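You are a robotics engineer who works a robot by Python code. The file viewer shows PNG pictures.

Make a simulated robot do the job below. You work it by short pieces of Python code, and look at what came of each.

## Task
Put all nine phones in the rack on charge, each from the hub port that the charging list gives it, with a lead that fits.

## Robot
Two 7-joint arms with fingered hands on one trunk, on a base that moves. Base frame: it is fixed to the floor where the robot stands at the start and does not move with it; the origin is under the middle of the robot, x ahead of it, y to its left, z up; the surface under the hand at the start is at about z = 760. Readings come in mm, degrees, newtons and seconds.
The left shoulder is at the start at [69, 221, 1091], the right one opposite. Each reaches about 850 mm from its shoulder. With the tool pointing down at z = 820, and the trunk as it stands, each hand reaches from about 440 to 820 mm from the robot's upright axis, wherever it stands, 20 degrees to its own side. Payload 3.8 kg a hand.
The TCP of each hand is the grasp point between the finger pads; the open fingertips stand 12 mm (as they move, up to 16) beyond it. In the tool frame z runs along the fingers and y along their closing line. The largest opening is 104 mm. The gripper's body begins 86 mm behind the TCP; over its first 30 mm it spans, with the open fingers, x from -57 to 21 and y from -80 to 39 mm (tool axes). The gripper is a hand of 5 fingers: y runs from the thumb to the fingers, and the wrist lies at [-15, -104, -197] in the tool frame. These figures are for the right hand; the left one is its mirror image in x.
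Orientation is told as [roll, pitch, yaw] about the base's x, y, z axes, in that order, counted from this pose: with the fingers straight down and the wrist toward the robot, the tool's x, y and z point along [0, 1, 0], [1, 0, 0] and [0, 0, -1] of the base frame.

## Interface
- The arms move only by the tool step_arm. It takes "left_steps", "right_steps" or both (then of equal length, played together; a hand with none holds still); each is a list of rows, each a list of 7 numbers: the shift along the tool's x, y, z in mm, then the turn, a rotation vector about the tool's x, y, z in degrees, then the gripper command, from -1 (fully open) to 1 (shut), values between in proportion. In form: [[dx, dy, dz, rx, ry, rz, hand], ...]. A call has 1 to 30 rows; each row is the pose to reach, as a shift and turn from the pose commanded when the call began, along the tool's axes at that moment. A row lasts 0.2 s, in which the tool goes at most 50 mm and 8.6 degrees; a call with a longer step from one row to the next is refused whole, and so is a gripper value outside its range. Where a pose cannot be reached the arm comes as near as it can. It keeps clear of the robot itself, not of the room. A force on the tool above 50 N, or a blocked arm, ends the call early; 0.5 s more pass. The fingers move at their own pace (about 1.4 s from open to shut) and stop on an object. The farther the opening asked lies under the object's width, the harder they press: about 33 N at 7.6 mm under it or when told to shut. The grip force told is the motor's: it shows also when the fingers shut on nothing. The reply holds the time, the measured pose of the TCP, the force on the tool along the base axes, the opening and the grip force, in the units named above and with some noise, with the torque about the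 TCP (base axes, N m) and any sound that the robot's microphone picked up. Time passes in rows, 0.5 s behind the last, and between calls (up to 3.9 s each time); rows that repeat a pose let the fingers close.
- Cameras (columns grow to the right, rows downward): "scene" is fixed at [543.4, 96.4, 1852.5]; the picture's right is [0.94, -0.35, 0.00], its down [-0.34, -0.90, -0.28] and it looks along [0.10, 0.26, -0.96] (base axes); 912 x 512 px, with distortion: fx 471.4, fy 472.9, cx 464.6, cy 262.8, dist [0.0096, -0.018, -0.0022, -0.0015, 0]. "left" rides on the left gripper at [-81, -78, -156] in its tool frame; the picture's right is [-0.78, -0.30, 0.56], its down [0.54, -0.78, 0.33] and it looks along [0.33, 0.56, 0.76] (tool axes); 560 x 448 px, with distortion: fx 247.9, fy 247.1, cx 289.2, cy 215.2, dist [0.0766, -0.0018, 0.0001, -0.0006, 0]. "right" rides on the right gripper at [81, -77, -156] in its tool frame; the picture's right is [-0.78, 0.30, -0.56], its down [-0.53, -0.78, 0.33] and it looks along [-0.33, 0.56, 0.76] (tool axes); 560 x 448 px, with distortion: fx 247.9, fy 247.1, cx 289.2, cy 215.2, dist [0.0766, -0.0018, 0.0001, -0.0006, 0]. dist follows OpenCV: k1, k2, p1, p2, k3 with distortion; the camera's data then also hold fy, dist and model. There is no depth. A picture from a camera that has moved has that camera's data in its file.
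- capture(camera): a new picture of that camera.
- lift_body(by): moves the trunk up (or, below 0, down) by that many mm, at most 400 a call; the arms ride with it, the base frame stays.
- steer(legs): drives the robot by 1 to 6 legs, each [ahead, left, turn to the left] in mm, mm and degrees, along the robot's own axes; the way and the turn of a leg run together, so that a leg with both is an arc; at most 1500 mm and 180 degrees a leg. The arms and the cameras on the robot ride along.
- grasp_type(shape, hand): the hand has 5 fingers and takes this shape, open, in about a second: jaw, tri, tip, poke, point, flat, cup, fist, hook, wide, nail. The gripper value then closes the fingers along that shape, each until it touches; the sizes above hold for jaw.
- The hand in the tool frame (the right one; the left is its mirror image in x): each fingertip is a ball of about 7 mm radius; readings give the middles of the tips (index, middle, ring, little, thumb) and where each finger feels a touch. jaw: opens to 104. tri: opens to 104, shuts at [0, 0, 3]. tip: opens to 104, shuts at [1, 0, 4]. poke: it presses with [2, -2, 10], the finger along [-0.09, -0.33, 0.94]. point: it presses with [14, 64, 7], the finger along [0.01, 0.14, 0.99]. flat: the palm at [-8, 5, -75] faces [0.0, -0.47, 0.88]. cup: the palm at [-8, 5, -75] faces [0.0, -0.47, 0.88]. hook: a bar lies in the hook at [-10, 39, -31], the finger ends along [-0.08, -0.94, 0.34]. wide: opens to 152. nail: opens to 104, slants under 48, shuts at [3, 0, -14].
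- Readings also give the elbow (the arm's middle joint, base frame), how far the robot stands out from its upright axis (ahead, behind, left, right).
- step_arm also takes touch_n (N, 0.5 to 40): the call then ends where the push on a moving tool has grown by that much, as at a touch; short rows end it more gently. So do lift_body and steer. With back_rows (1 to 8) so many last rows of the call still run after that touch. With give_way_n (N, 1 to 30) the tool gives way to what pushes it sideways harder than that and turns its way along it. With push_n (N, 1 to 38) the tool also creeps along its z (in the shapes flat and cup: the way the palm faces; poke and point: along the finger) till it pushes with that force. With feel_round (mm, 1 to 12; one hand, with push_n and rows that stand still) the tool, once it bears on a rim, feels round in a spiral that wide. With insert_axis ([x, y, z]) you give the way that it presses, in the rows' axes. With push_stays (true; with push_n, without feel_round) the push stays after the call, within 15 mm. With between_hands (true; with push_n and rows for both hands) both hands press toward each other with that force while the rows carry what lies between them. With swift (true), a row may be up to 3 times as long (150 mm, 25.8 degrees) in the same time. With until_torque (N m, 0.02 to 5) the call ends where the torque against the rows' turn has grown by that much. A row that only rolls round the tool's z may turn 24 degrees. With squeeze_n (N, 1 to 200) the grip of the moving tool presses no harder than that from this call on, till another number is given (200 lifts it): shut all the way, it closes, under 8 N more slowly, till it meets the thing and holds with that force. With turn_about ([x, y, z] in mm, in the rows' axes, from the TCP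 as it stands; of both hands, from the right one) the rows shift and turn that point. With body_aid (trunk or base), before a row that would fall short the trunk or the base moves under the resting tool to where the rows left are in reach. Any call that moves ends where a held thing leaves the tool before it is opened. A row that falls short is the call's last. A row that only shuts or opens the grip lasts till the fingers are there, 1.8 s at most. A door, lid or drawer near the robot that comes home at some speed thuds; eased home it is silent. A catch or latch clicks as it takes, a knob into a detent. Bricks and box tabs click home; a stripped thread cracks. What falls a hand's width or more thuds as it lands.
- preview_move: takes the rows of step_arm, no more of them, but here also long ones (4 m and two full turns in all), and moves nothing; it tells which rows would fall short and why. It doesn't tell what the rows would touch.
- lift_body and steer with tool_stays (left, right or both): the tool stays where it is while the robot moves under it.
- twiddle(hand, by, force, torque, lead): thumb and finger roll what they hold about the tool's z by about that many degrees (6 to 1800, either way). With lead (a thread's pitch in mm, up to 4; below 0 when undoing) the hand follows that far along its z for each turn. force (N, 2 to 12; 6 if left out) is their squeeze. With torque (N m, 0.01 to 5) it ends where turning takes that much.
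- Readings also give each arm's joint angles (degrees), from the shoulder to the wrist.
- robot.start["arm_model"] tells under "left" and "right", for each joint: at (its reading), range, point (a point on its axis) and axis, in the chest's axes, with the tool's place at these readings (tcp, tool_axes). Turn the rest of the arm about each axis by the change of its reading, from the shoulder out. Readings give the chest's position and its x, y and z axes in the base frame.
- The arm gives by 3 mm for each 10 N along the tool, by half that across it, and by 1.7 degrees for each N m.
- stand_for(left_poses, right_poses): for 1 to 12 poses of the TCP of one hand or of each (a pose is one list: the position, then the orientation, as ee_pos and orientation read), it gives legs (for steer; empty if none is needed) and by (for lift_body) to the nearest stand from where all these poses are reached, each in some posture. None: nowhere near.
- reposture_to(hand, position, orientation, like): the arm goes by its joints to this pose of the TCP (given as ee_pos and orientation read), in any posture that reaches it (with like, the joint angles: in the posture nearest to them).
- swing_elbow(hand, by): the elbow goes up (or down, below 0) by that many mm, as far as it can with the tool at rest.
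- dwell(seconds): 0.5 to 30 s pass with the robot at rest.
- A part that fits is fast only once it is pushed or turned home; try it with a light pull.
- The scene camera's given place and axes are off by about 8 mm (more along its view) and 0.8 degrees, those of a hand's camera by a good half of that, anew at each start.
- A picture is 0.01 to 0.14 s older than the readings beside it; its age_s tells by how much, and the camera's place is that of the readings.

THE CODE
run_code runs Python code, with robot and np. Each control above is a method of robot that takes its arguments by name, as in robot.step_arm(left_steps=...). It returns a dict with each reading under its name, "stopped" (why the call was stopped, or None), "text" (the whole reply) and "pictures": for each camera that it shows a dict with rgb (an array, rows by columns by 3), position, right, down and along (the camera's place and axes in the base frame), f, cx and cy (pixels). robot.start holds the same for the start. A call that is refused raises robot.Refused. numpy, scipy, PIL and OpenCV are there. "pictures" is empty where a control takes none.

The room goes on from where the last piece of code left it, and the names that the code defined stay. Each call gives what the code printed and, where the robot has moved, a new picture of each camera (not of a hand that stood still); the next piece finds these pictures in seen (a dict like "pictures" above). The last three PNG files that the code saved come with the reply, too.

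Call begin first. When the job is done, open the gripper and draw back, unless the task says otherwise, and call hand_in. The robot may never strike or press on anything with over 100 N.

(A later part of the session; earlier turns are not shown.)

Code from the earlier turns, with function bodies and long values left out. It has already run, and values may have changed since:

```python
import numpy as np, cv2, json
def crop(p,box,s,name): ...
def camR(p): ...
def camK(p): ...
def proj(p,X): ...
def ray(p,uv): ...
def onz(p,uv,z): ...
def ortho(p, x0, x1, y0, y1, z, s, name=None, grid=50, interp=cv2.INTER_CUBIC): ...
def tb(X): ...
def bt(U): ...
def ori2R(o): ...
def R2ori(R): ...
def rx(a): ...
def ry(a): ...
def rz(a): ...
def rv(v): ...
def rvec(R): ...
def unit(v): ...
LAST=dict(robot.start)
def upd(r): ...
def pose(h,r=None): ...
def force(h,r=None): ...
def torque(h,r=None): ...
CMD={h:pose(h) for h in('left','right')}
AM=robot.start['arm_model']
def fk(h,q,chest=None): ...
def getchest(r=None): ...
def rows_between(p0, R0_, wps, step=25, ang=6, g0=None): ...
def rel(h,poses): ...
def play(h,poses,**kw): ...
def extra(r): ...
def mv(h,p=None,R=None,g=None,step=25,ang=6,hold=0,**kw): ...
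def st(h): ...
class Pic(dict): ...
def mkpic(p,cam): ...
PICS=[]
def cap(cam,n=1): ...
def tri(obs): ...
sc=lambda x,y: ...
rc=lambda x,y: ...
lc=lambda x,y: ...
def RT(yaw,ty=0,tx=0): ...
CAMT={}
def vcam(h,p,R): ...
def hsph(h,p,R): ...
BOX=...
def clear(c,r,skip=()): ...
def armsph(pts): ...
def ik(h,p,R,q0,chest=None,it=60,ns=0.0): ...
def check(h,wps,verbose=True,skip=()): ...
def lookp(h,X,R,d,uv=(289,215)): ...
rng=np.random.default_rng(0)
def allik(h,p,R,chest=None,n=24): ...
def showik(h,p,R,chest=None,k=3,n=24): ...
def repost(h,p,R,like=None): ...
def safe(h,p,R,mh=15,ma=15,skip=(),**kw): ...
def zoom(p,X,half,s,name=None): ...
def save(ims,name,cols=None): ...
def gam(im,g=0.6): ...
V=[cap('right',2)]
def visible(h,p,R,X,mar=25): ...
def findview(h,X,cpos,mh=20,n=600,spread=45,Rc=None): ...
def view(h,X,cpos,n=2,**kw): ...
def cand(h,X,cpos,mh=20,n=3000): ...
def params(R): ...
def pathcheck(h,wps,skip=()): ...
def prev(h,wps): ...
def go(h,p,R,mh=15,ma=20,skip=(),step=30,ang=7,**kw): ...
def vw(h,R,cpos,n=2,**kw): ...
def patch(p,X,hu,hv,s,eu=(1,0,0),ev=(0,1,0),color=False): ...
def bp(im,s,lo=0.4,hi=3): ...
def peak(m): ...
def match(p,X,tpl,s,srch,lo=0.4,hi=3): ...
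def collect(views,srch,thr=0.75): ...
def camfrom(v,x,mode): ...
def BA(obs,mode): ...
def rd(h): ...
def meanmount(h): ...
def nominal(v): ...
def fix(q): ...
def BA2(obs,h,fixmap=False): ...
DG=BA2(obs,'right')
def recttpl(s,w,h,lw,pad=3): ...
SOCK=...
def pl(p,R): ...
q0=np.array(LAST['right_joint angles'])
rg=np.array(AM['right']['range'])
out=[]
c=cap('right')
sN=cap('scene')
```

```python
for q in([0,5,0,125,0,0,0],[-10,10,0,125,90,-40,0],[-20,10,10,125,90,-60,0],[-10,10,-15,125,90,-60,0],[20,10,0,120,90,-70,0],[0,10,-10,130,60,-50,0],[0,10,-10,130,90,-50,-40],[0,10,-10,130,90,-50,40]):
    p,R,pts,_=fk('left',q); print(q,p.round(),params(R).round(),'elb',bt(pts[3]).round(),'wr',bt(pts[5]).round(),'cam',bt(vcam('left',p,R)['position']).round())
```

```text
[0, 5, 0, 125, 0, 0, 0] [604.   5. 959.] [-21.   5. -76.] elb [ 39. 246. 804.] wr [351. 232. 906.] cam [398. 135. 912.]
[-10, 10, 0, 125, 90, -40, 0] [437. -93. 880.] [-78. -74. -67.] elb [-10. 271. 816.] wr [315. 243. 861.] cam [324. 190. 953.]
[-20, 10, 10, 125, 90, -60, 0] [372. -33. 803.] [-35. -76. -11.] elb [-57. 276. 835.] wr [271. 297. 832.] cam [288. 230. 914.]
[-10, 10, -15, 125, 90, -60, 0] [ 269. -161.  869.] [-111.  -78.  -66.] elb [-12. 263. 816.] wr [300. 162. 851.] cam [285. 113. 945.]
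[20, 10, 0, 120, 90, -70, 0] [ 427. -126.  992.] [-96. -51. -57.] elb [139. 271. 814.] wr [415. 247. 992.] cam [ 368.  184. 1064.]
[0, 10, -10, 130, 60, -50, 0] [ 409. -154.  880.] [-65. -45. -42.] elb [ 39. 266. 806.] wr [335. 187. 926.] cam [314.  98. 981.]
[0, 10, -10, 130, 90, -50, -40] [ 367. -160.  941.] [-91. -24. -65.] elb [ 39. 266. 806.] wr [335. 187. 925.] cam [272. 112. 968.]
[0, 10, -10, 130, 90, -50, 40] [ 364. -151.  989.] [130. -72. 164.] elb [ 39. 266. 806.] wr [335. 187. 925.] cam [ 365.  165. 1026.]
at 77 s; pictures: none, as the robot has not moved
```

```python
def jpath(h,qs,dq=5):
    out=[];q=np.array(LAST[h+'_joint angles'])
    for q1 in qs:
        q1=np.array(q1,float); n=int(np.ceil(np.abs(q1-q).max()/dq))
        out+=[q+(q1-q)*i/n for i in range(1,n+1)]; q=q1
    return out
JP=jpath('left',[[-20,30,35,130,86,-85,0],[-35,15,10,125,90,-60,0],[-45,12,5,80,90,-30,0],[-35,10,0,30,90,-20,0]],4)
for q in JP[::3]+[JP[-1]]:
    p,R,pts,_=fk('left',q); print(q.round(),p.round(),bt(p).round(),'elb',pts[3].round(),clear(*hsph('left',p,R)),clear(*armsph(pts)))
```

```text
[ -11.   64.   72.  116.   86. -106.    3.] [ 490.  347. 1051.] [ 344.  492. 1051.] elb [203. 454. 997.] (90.4, 'lwall', 22) (28.4, 'lwall', 12)
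[ -14.   54.   61.  120.   86. -100.    2.] [481. 305. 954.] [350. 449. 954.] elb [176. 438. 952.] (104.6, 'lwall', 22) (43.8, 'lwall', 12)
[-16.  44.  50. 124.  86. -93.   1.] [452. 243. 874.] [343. 381. 874.] elb [142. 415. 913.] (103.6, 'hub', 0) (67.2, 'lwall', 12)
[-19.  33.  39. 129.  86. -87.   0.] [407. 167. 821.] [327. 294. 821.] elb [105. 384. 882.] (38.8, 'hub', 1) (98.1, 'lwall', 12)
[-24.  26.  28. 129.  87. -78.   0.] [365. 100. 780.] [309. 217. 780.] elb [ 64. 359. 871.] (12.0, 'table', 16) (104.7, 'table', 11)
[-31.  19.  17. 126.  89. -67.   0.] [319.  43. 745.] [286. 148. 745.] elb [ 21. 338. 874.] (16.2, 'table', 17) (64.3, 'table', 11)
[-36.  15.  10. 121.  90. -58.   0.] [287.  15. 702.] [265. 111. 702.] elb [-11. 322. 883.] (52.1, 'table', 3) (88.7, 'table', 11)
[-38.  14.   8. 110.  90. -50.   0.] [267.  50. 616.] [235. 137. 616.] elb [-22. 321. 891.] (102.7, 'table', 23) (128.5, 'table', 11)
[-41.  13.   7.  99.  90. -42.   0.] [222.  95. 534.] [177. 165. 534.] elb [-32. 320. 899.] (140.7, 'table', 23) (161.5, 'lwall', 12)
[-43.  12.   6.  88.  90. -35.   0.] [151. 150. 464.] [ 92. 192. 464.] elb [-42. 319. 907.] (188.9, 'lwall', 22) (162.5, 'lwall', 12)
[-44.  12.   5.  76.  90. -29.   0.] [ 72. 201. 416.] [ -0. 214. 416.] elb [-47. 317. 910.] (164.7, 'lwall', 22) (164.1, 'lwall', 7)
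[-42.  11.   3.  65.  90. -27.   0.] [  9. 235. 384.] [-70. 224. 384.] elb [-41. 312. 901.] (149.0, 'lwall', 22) (159.0, 'lwall', 11)
[-40.  11.   2.  53.  90. -25.   0.] [-57. 267. 366.] [-144.  232.  366.] elb [-35. 307. 892.] (134.5, 'lwall', 22) (144.6, 'lwall', 11)
[-37.  10.   1.  42.  90. -22.   0.] [-126.  299.  361.] [-219.  239.  361.] elb [-29. 301. 884.] (121.5, 'lwall', 22) (131.6, 'lwall', 11)
[-35.  10.   0.  30.  90. -20.   0.] [-194.  329.  371.] [-293.  244.  371.] elb [-22. 296. 876.] (109.8, 'lwall', 22) (120.0, 'lwall', 11)
[-35.  10.   0.  30.  90. -20.   0.] [-194.  329.  371.] [-293.  244.  371.] elb [-22. 296. 876.] (109.8, 'lwall', 22) (120.0, 'lwall', 11)
at 77 s; pictures: none, as the robot has not moved
```

```python
r=go('right',[430,-330,1060],RT(10,-10,0)); st('right')
VR=V; V=[]
for R,cp in((RT(-20,0,0),[400,200,1150]),(RT(-20,10,20),[420,100,1060]),(RT(0,10,30),[450,40,1000]),(RT(30,15,20),[450,20,1040]),(RT(-30,10,10),[400,60,1080]),(RT(-50,35,30),[420,20,1000]),(RT(-70,50,35),[390,20,940]),(RT(-90,45,10),[420,60,980]),(RT(-80,20,30),[470,80,1090]),(RT(-110,40,25),[420,120,980])):
    c=vw('left',R,cp,mh=18); 
    if c: print(c['id'],LAST['left_joint angles'],tb(LAST['left_elbow']))
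save([v['rgb'] for v in V],'a.png',3)
```

```text
right p [ 428.79 -329.32 1063.2 ] F [-0.87 -0.65 -0.3 ] gap 30.8 gf 0.0 tips [2.1, 23.2, -13.0] [2.1, -23.9, -14.5] q [106, 56, -66, 114, 79, -86, 25] elb [  85. -506. 1119.]
OFF by 4.3 0.3 left joints allow a turn about the tool's z of: [190.0, -60.0]
33 [-14.5, 63.2, 59.9, 132.7, 77.4, -93.6, 18.6] [196.97 452.81 989.3 ]
34 [-21.3, 86.9, 40.6, 133.0, 74.7, -90.2, 38.5] [ 256.24  452.83 1084.1 ]
35 [-35.8, 106.2, 39.6, 129.9, 82.8, -83.3, 71.6] [ 314.38  414.06 1147.5 ]
36 [-29.3, 112.8, 43.0, 137.4, 90.8, -97.2, 109.3] [ 324.59  395.42 1180.7 ]
37 [-22.2, 97.4, 43.0, 134.9, 75.7, -77.1, 39.2] [ 281.91  440.56 1126.5 ]
38 [-33.3, 126.7, 40.9, 124.2, 71.2, -79.9, 33.9] [ 354.76  346.17 1211.5 ]
39 [-39.1, 135.0, 39.1, 129.6, 51.4, -81.1, 36.5] [ 377.82  304.67 1214.3 ]
40 [-33.0, 120.8, 37.8, 127.0, 47.3, -38.1, 8.8] [ 346.69  367.54 1195.1 ]
41 [-25.4, 127.9, 37.1, 106.4, 100.4, -62.6, -18.8] [ 338.76  346.59 1235.1 ]
42 [-25.8, 115.1, 30.3, 127.8, 66.1, -38.3, -23.4] [ 326.21  391.02 1185.5 ]
at 97 s; pictures: scene, right, left, a.png
```

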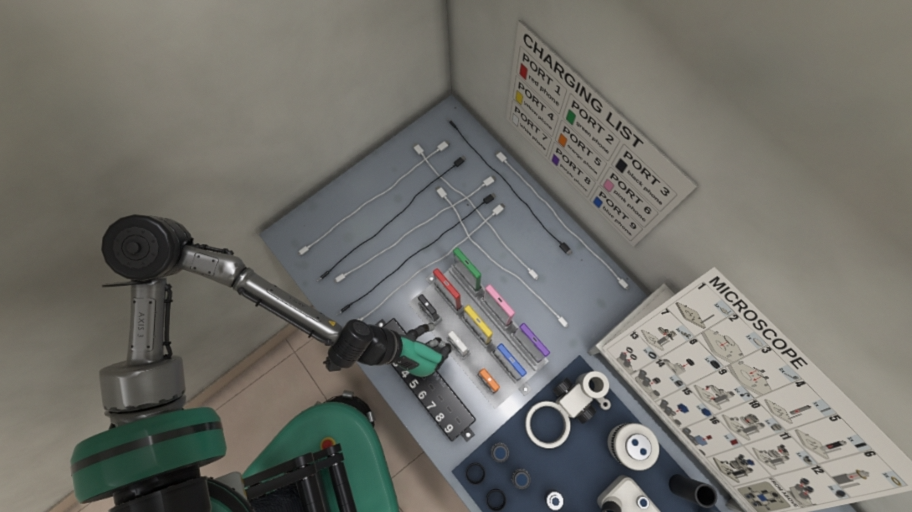

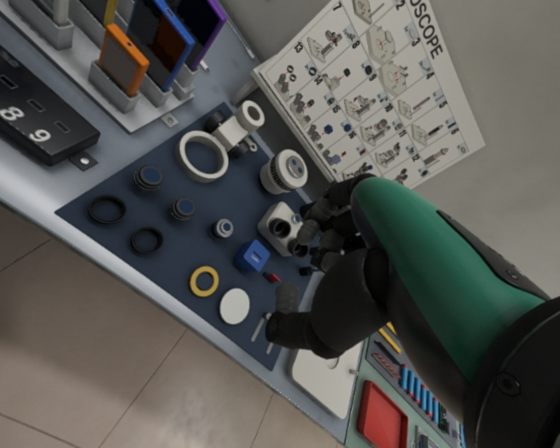

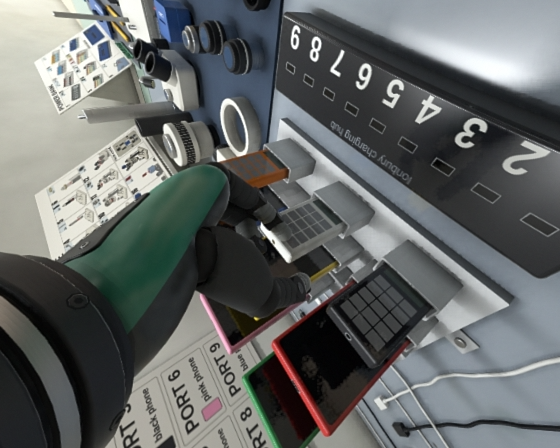

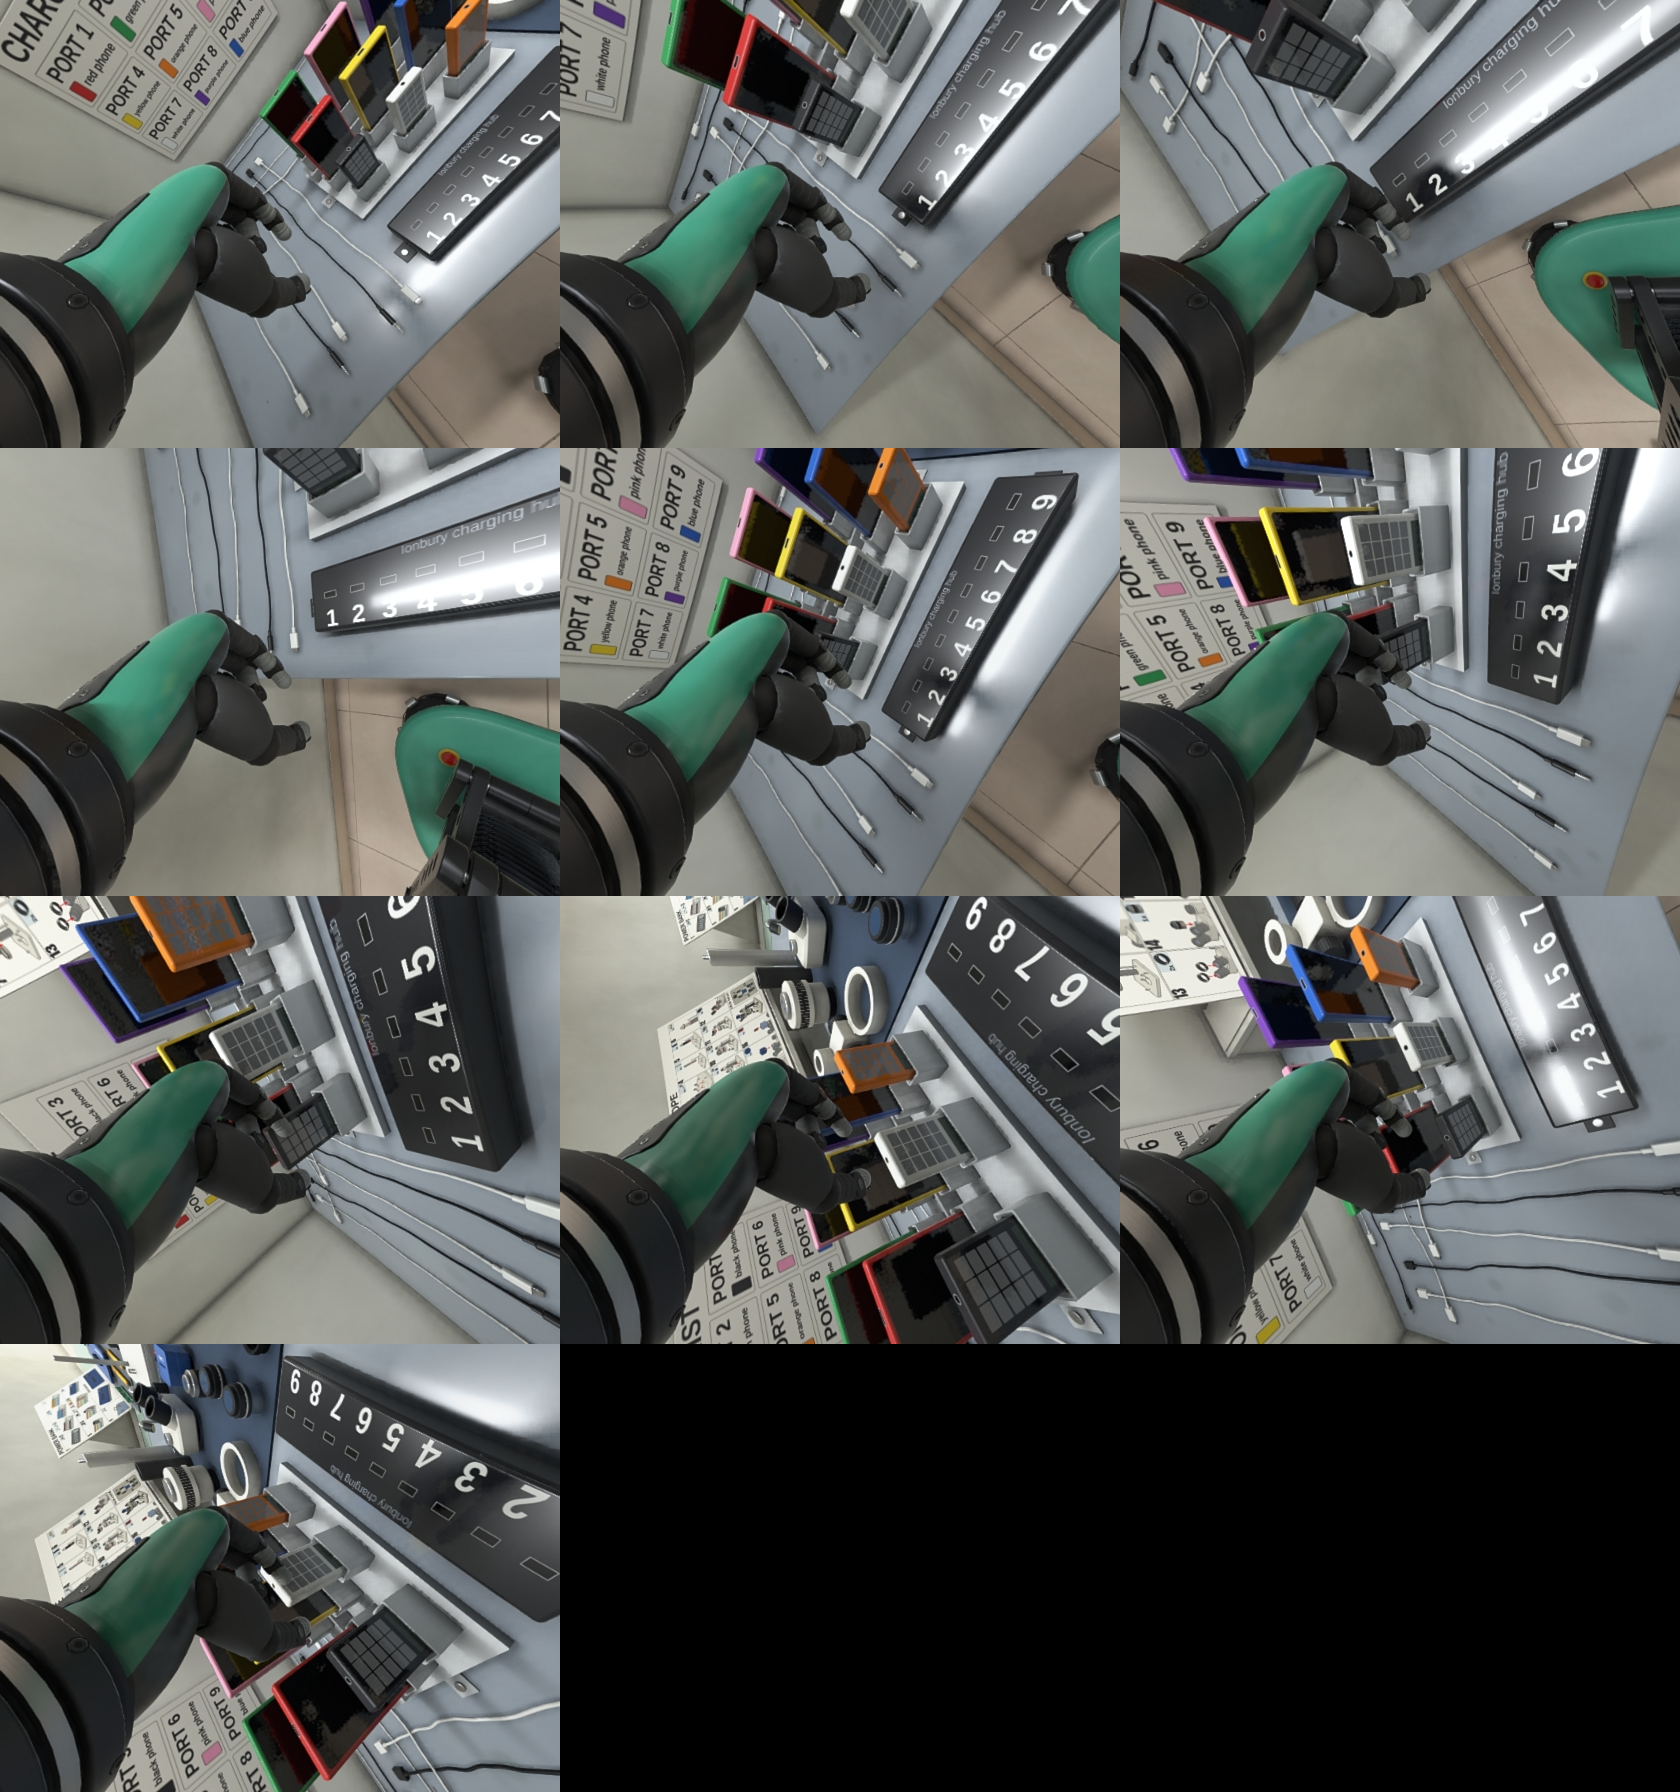

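```python
VL=V
CAMT['left']=meanmount('left'); print(CAMT['left'][0])
for v in PICS: fix(v)
obsL=collect(VL,9,0.7); print(len(obsL))
for it in range(2):
    BA2(obsL,'left',fixmap=True); obsL=collect(VL,3,0.85); print(len(obsL))
print(BA2(obsL,'left',fixmap=False)[[0,8]])
for n in SOCK: SOCK[n][2]={878:886,916:926,945:956}.get(SOCK[n][2],SOCK[n][2])
ims=[]
for v in VL+VR:
    if v['id'] in(33,37,38,41,42,8,9,13):
        ims.append(np.vstack([gam(patch(v,SOCK[n],14,16,5,color=True)[0],0.8) for n in SOCK]))
save(ims,'a.png')
```

```text
[ -80.85  -77.19 -155.46]
49
code18:31: RuntimeWarning: invalid value encountered in sqrt
  print(x[:7],'sd',np.sqrt(np.diag(cov))[:7],'rms px',0.15*np.sqrt((sol.fun[:2*len(obs)]**2).mean()))
[ -0.02   3.92  -6.61   0.    -0.5    0.21 799.93] sd [0.4  0.4  0.32 0.07 0.09 0.05  nan] rms px 0.04467159084306129
dp rms [0.35 0.32 0.19 0.02 0.01 0.02]
46
[  0.05   3.83  -6.69   0.01  -0.47   0.18 795.6 ] sd [0.4  0.41 0.33 0.07 0.09 0.05  nan] rms px 0.042412043173715434
dp rms [0.34 0.33 0.15 0.01 0.01 0.02]
46
[ -0.27   3.54  -6.73  -0.02  -0.46   0.05 795.86] sd [0.78 0.9  0.81 0.2  0.1  0.17 0.91] rms px 0.030822359188224836
dp rms [0.28 0.31 0.13 0.01 0.01 0.01]
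[[480.13 143.05 795.86]
 [480.33 -96.69 795.86]]
at 97 s; pictures: a.png
```

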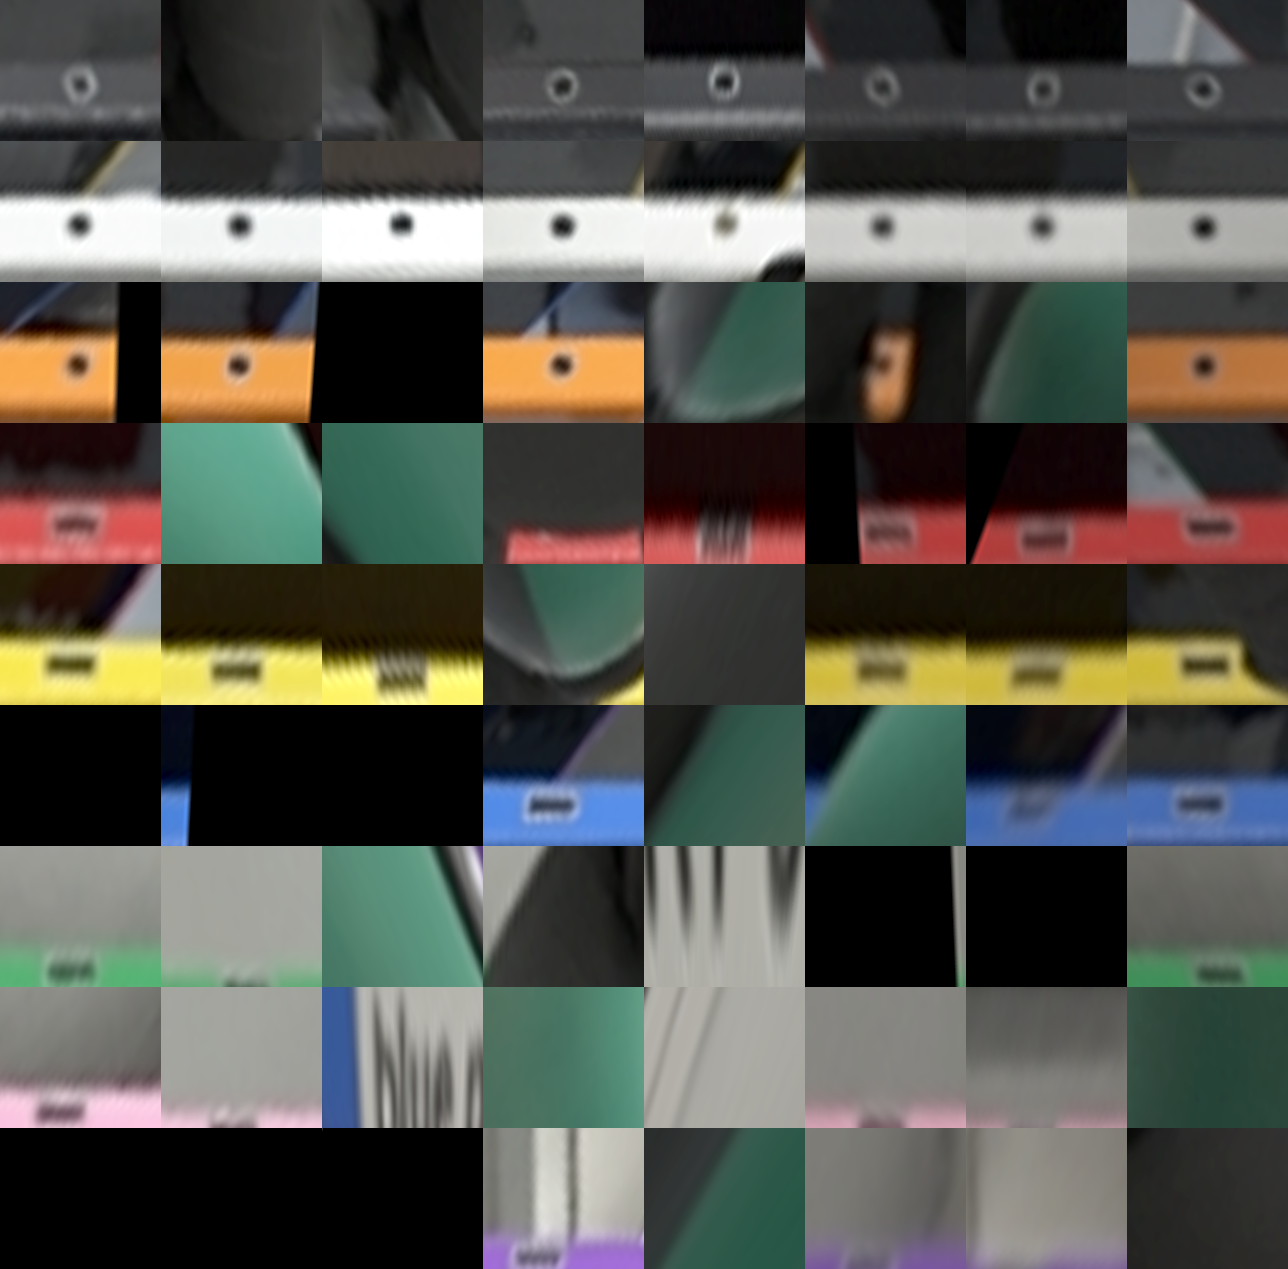

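```python
BA2(obsL,'left',fixmap=True)
BOX.update({'row1':([599,-110,760],[614,155,887]),'row2':([655,-120,760],[668,168,924]),'row3':([708,-120,760],[721,168,951])})
r=go('left',[520,220,1020],RT(-40,10,10)); st('left')
r=go('right',[350,-380,1060],RT(-10,-10,0)); st('right')
def basepose():
    x,y,hd=LAST['robot x, y, heading']; return tb([x,y,0])[:2],hd-19.7
def drive(u,v,hd=None,**kw):
    b,h0=basepose(); d=rz(-h0)@np.array([u-b[0],v-b[1],0])
    legs=[[float(d[0]),float(d[1]),0.]] if np.hypot(d[0],d[1])>3 else []
    if hd is not None and abs(hd-h0)>1: legs.append([0,0,float(hd-h0)])
    r=upd(robot.steer(legs=legs,**kw))
    for h in CMD: CMD[h]=pose(h)
    print('base',basepose(),r['stopped'],extra(r)[:200]); return r
def lift(by,**kw):
    r=upd(robot.lift_body(by=by,**kw))
    for h in CMD: CMD[h]=pose(h)
    cp,cR=getchest(); print('chest',cp,'pitch',np.degrees(np.arcsin(-cR[2,0])),LAST['trunk travel left (down, up)'],r['stopped']); return r
def hubcheck(c):
    o=collect([c],8,0.8)
    if len(o)<3: print('few digits',len(o)); return None
    d=np.array([onz(c,uv,DG[0,2])-DG[k] for v,k,uv,_ in o]); print('hub offs',[k+1 for _,k,_,_ in o],d[0],d.mean(0),d[-1]); return d
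hubcheck(cap('left'))
drive(130,-10)
hubcheck(cap('left'));hubcheck(cap('right'))
```

```text
[  0.07   3.84  -6.69   0.01  -0.47   0.18 799.18] sd [0.4  0.41 0.33 0.07 0.09 0.05 0.  ] rms px 0.03886843283870338
dp rms [0.34 0.33 0.15 0.01 0.01 0.02]
left p [ 517.35  220.62 1018.9 ] F [ 0.89  0.42 -0.3 ] gap 31.0 gf 0.1 tips [0.3, 21.9, 3.9] [-0.3, -22.6, 3.3] q [3, 81, 39, 124, 86, -95, 6] elb [ 258.  457. 1064.]
right p [ 348.18 -380.01 1062.5 ] F [-0.08  0.67  0.3 ] gap 30.8 gf 0.0 tips [2.1, 23.2, -13.0] [2.1, -23.9, -14.5] q [107, 70, -63, 128, 78, -96, 41] elb [  16. -525. 1113.]
few digits 2
base (array([123.61,  -7.19]), -19.599999999999998) None 
few digits 0
few digits 0
at 103 s; pictures: scene, right, left
```

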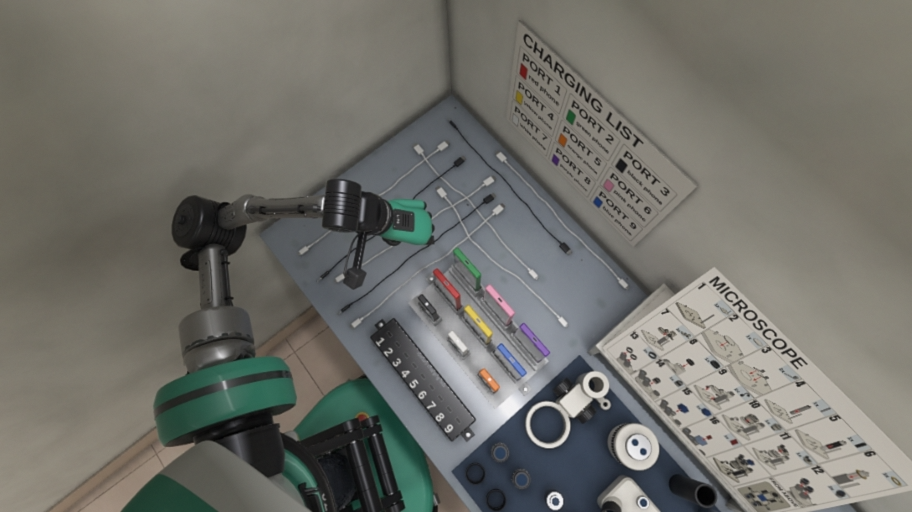

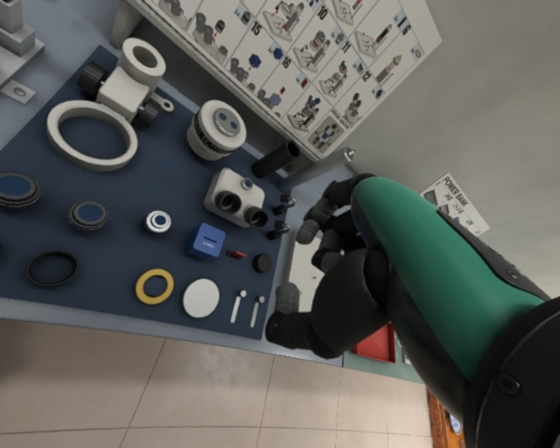

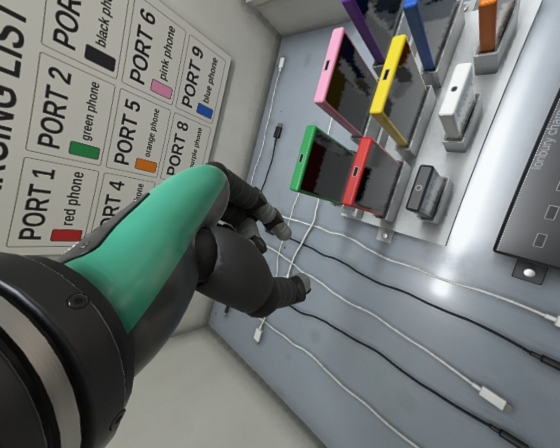

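```python
V=[]
for n in SOCK:
    SOCK[n][0]={886:606.7,926:661,956:715}[SOCK[n][2]]; SOCK[n][2]={886:886,926:923,956:950}[SOCK[n][2]]
for R,cp in((RT(-30,10,10),[500,120,1130]),(RT(-20,10,20),[610,140,1070]),(RT(-80,35,25),[610,90,1090]),(RT(-90,35,25),[620,0,1090]),(RT(-90,35,25),[620,-70,1090]),(RT(-110,30,20),[640,40,1110]),(RT(-70,20,20),[560,-30,1150])):
    c=vw('left',R,cp,mh=18)
    if c: print(c['id'],LAST['left_joint angles'],tb(LAST['left_elbow'])); hubcheck(c)
ims=[np.vstack([gam(patch(v,SOCK[n],9,12,7,color=True)[0],0.8) for n in SOCK]) for v in V]
save(ims,'a.png')
```

```text
46 [0.1, 73.6, 40.1, 138.3, 77.2, -100.7, 22.6] [ 372.71  439.91 1027.3 ]
few digits 2
47 [-4.2, 85.6, 25.8, 119.3, 74.6, -89.4, 24.5] [ 390.12  443.45 1073.8 ]
few digits 0
48 [-20.7, 122.7, 36.8, 109.3, 85.3, -57.5, -16.3] [ 452.94  359.35 1222.9 ]
few digits 0
OFF by 4.1 0.4 left joints allow a turn about the tool's z of: [50.0, -100.0]
49 [-33.6, 138.1, 49.0, 99.7, 89.8, -53.6, -18.0] [ 499.72  287.37 1241.3 ]
few digits 0
50 [-43.6, 146.8, 60.5, 91.2, 86.9, -59.0, -14.7] [ 526.43  232.02 1225.5 ]
few digits 0
51 [-46.0, 131.0, 66.5, 93.9, 104.3, -56.4, -52.1] [ 512.14  304.27 1192.  ]
few digits 0
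52 [-34.7, 132.2, 61.1, 106.7, 97.2, -71.1, 1.8] [ 490.05  307.82 1229.2 ]
few digits 0
at 116 s; pictures: scene, left, a.png
```

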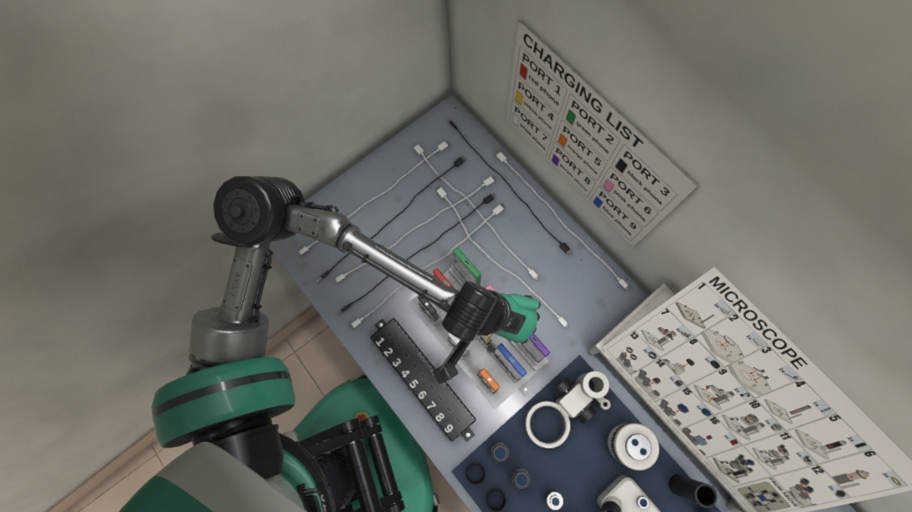

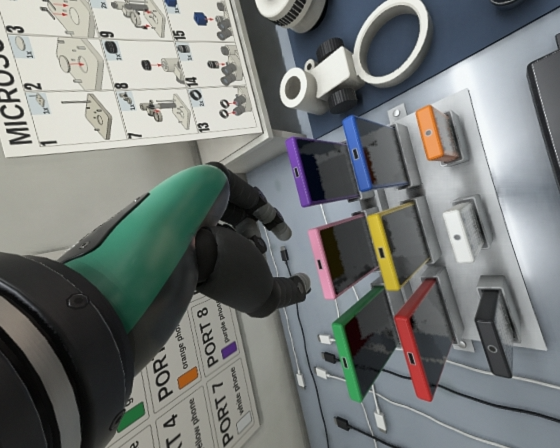

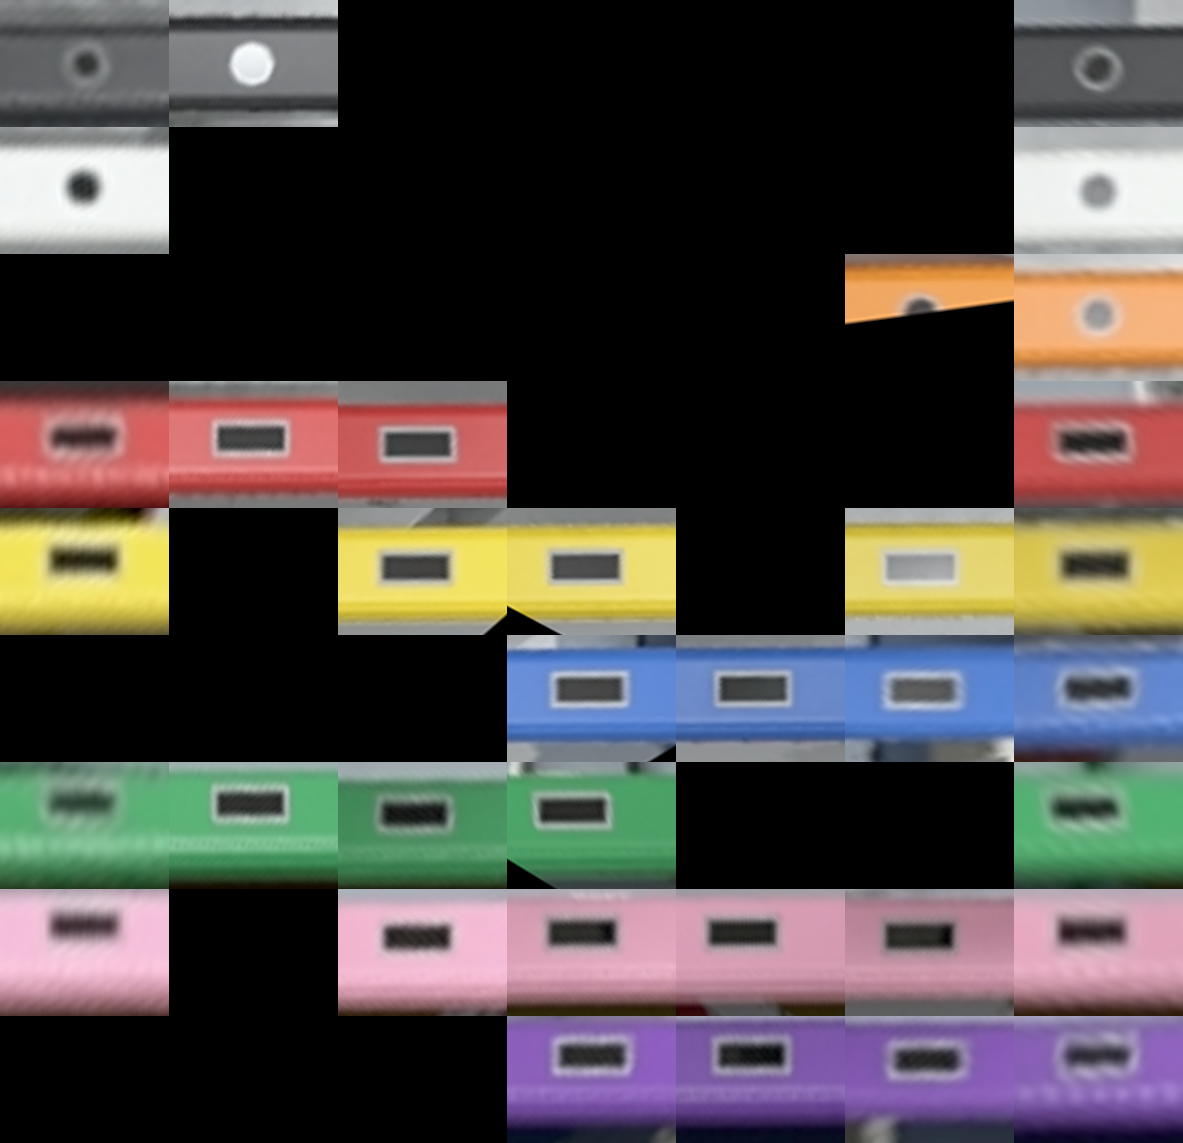

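```python
VS=V
def socktpl(n,s):
    a=np.arange(-int(3.4*s),int(3.4*s)+1)/s
    if n in('black','white','orange'):
        d=np.hypot(a[:,None],a[None,:])-2.2
    else:
        b=np.arange(-int(6.6*s),int(6.6*s)+1)/s; d=np.maximum(np.abs(a)[:,None]-1.9,np.abs(b)[None,:]-4.8)
    t=np.where(d<0,0,np.where(d<0.9,1,0.25 if n=='black' else (1 if n in('white','yellow','pink') else 0.6))).astype(np.float32)
    return cv2.GaussianBlur(t,(0,0),0.4*s)
def findsock(v,n,X,srch=3):
    s=8; t=socktpl(n,s); im,ok=patch(v,X,(t.shape[0]-1)/2/s+srch+1e-6,(t.shape[1]-1)/2/s+srch+1e-6,s)
    if not ok.all(): return None
    di,dj,c=peak(cv2.matchTemplate(im,t,cv2.TM_CCOEFF_NORMED))
    return (np.asarray(X,float)-np.array([di,dj,0])/s,c)
for it in range(2):
  for n in SOCK:
    o=[]
    for v in VS+VL+VR:
        if (v['position'][2]-SOCK[n][2])<0.55*np.linalg.norm(v['position']-SOCK[n]): continue
        f=findsock(v,n,SOCK[n],4 if it==0 else 2)
        if f and f[1]>0.8: o.append((v,proj(v,f[0])))
    X,e=tri(o); SOCK[n]=X
    if it: print(n,X,[v['id'] for v,_ in o],e)
```

```text
black [606.03 123.37 886.25] [46, 52, 33, 34, 35, 41, 8, 9, 13] [0.7, 0.5, 0.2, 0.3, 0.5, 0.2, 0.2, 0.2, 0.3]
white [606.82  23.6  885.93] [46, 52, 33, 37, 41, 1, 8, 9, 13] [0.6, 0.6, 0.1, 0.2, 0.1, 0.3, 0.1, 0.2, 0.1]
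orange [607.42 -76.33 885.83] [52, 37, 41, 1, 12, 13] [0.9, 0.4, 0.2, 0.1, 0.4, 0.1]
red [660.97 123.53 924.2 ] [46, 47, 48, 52, 33, 13] [0.4, 0.7, 0.8, 0.4, 0.3, 0.5]
yellow [661.59  23.95 923.91] [46, 48, 49, 51, 52, 33, 13] [0.5, 0.9, 0.5, 1.1, 0.6, 0.2, 0.2]
blue [662.15 -76.08 923.86] [49, 50, 51, 52, 41, 13] [0.5, 0.4, 0.5, 0.7, 0.4, 0.2]
green [715.56 123.62 952.23] [46, 47, 48, 49, 52] [0.2, 0.7, 0.9, 0.6, 0.4]
pink [716.54  24.18 951.62] [46, 48, 49, 50, 51, 52] [0.3, 0.8, 0.3, 0.8, 0.7, 0.6]
purple [717.21 -75.97 951.57] [49, 50, 51, 52] [0.3, 0.5, 0.4, 0.4]
at 116 s; pictures: none, as the robot has not moved
```

```python
for n,X in {'black':[606.1,123.5,886],'white':[606.8,23.6,886],'orange':[607.4,-76.3,886],'red':[661,123.6,924],'yellow':[661.6,23.9,924],'blue':[662.2,-76.1,924],'green':[715.8,123.8,952],'pink':[716.5,24,952],'purple':[717.2,-76,952]}.items(): SOCK[n]=np.array(X,float)
V=[]
for R,cp in((RT(-70,20,20),[720,280,1100]),(RT(-70,30,15),[780,270,980]),(RT(-30,20,15),[720,300,990]),(RT(-40,15,15),[450,270,1000])):
    c=vw('left',R,cp,mh=18)
    if c: print(c['id'],LAST['left_joint angles'],tb(LAST['left_elbow']))
save([v['rgb'] for v in V],'a.png',2)
```

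```text
53 [-42.3, 111.1, 55.5, 69.9, 103.7, -67.6, -56.1] [ 460.78  386.28 1152.  ]
54 [-60.1, 122.8, 50.3, 54.0, 120.4, -40.9, -69.7] [ 509.18  337.83 1135.6 ]
55 [-25.4, 103.7, 20.0, 79.0, 89.3, -48.9, -12.8] [ 424.28  417.83 1144.3 ]
56 [-29.8, 35.4, 60.1, 138.2, 60.2, -93.3, -27.0] [202.4  402.42 920.6 ]
at 124 s; pictures: scene, left, a.png
```

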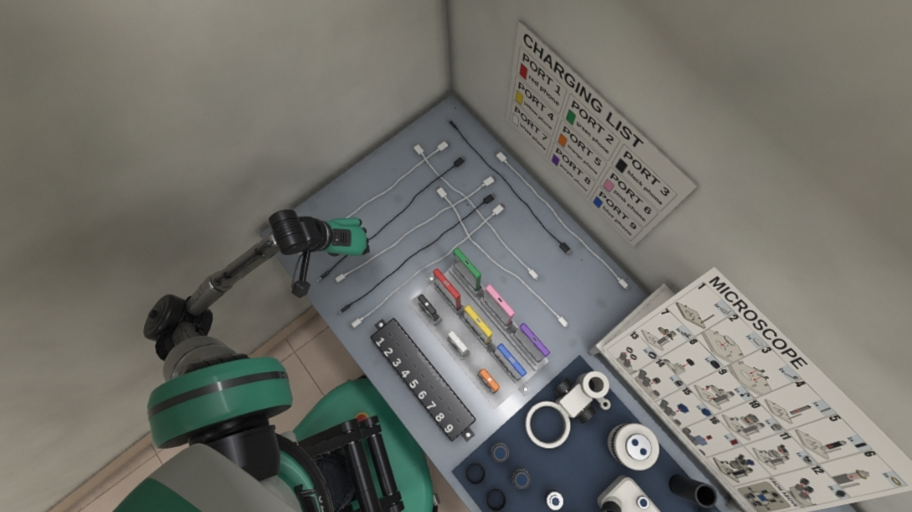

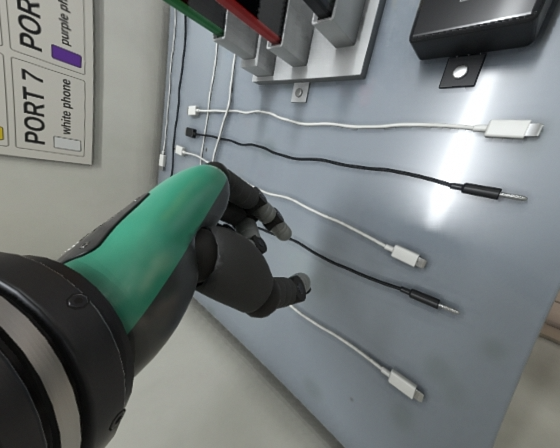

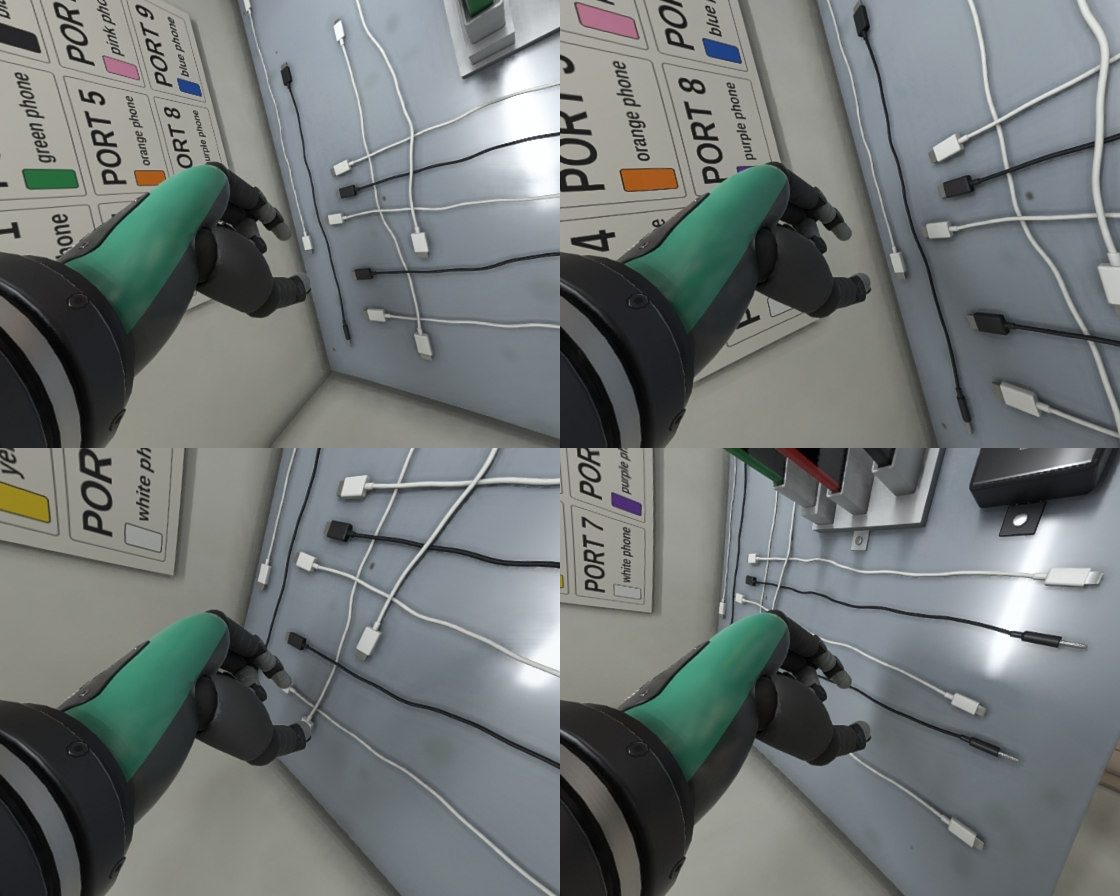

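```python
ortho(V[3],440,540,180,460,766,5,'a.png',grid=20)
ortho(V[2],780,1030,170,480,766,4,'b.png',grid=50)
ortho(V[0],780,1050,-20,520,766,2.5,'c.png',grid=50)
```

```text
at 124 s; pictures: a.png, b.png, c.png
```

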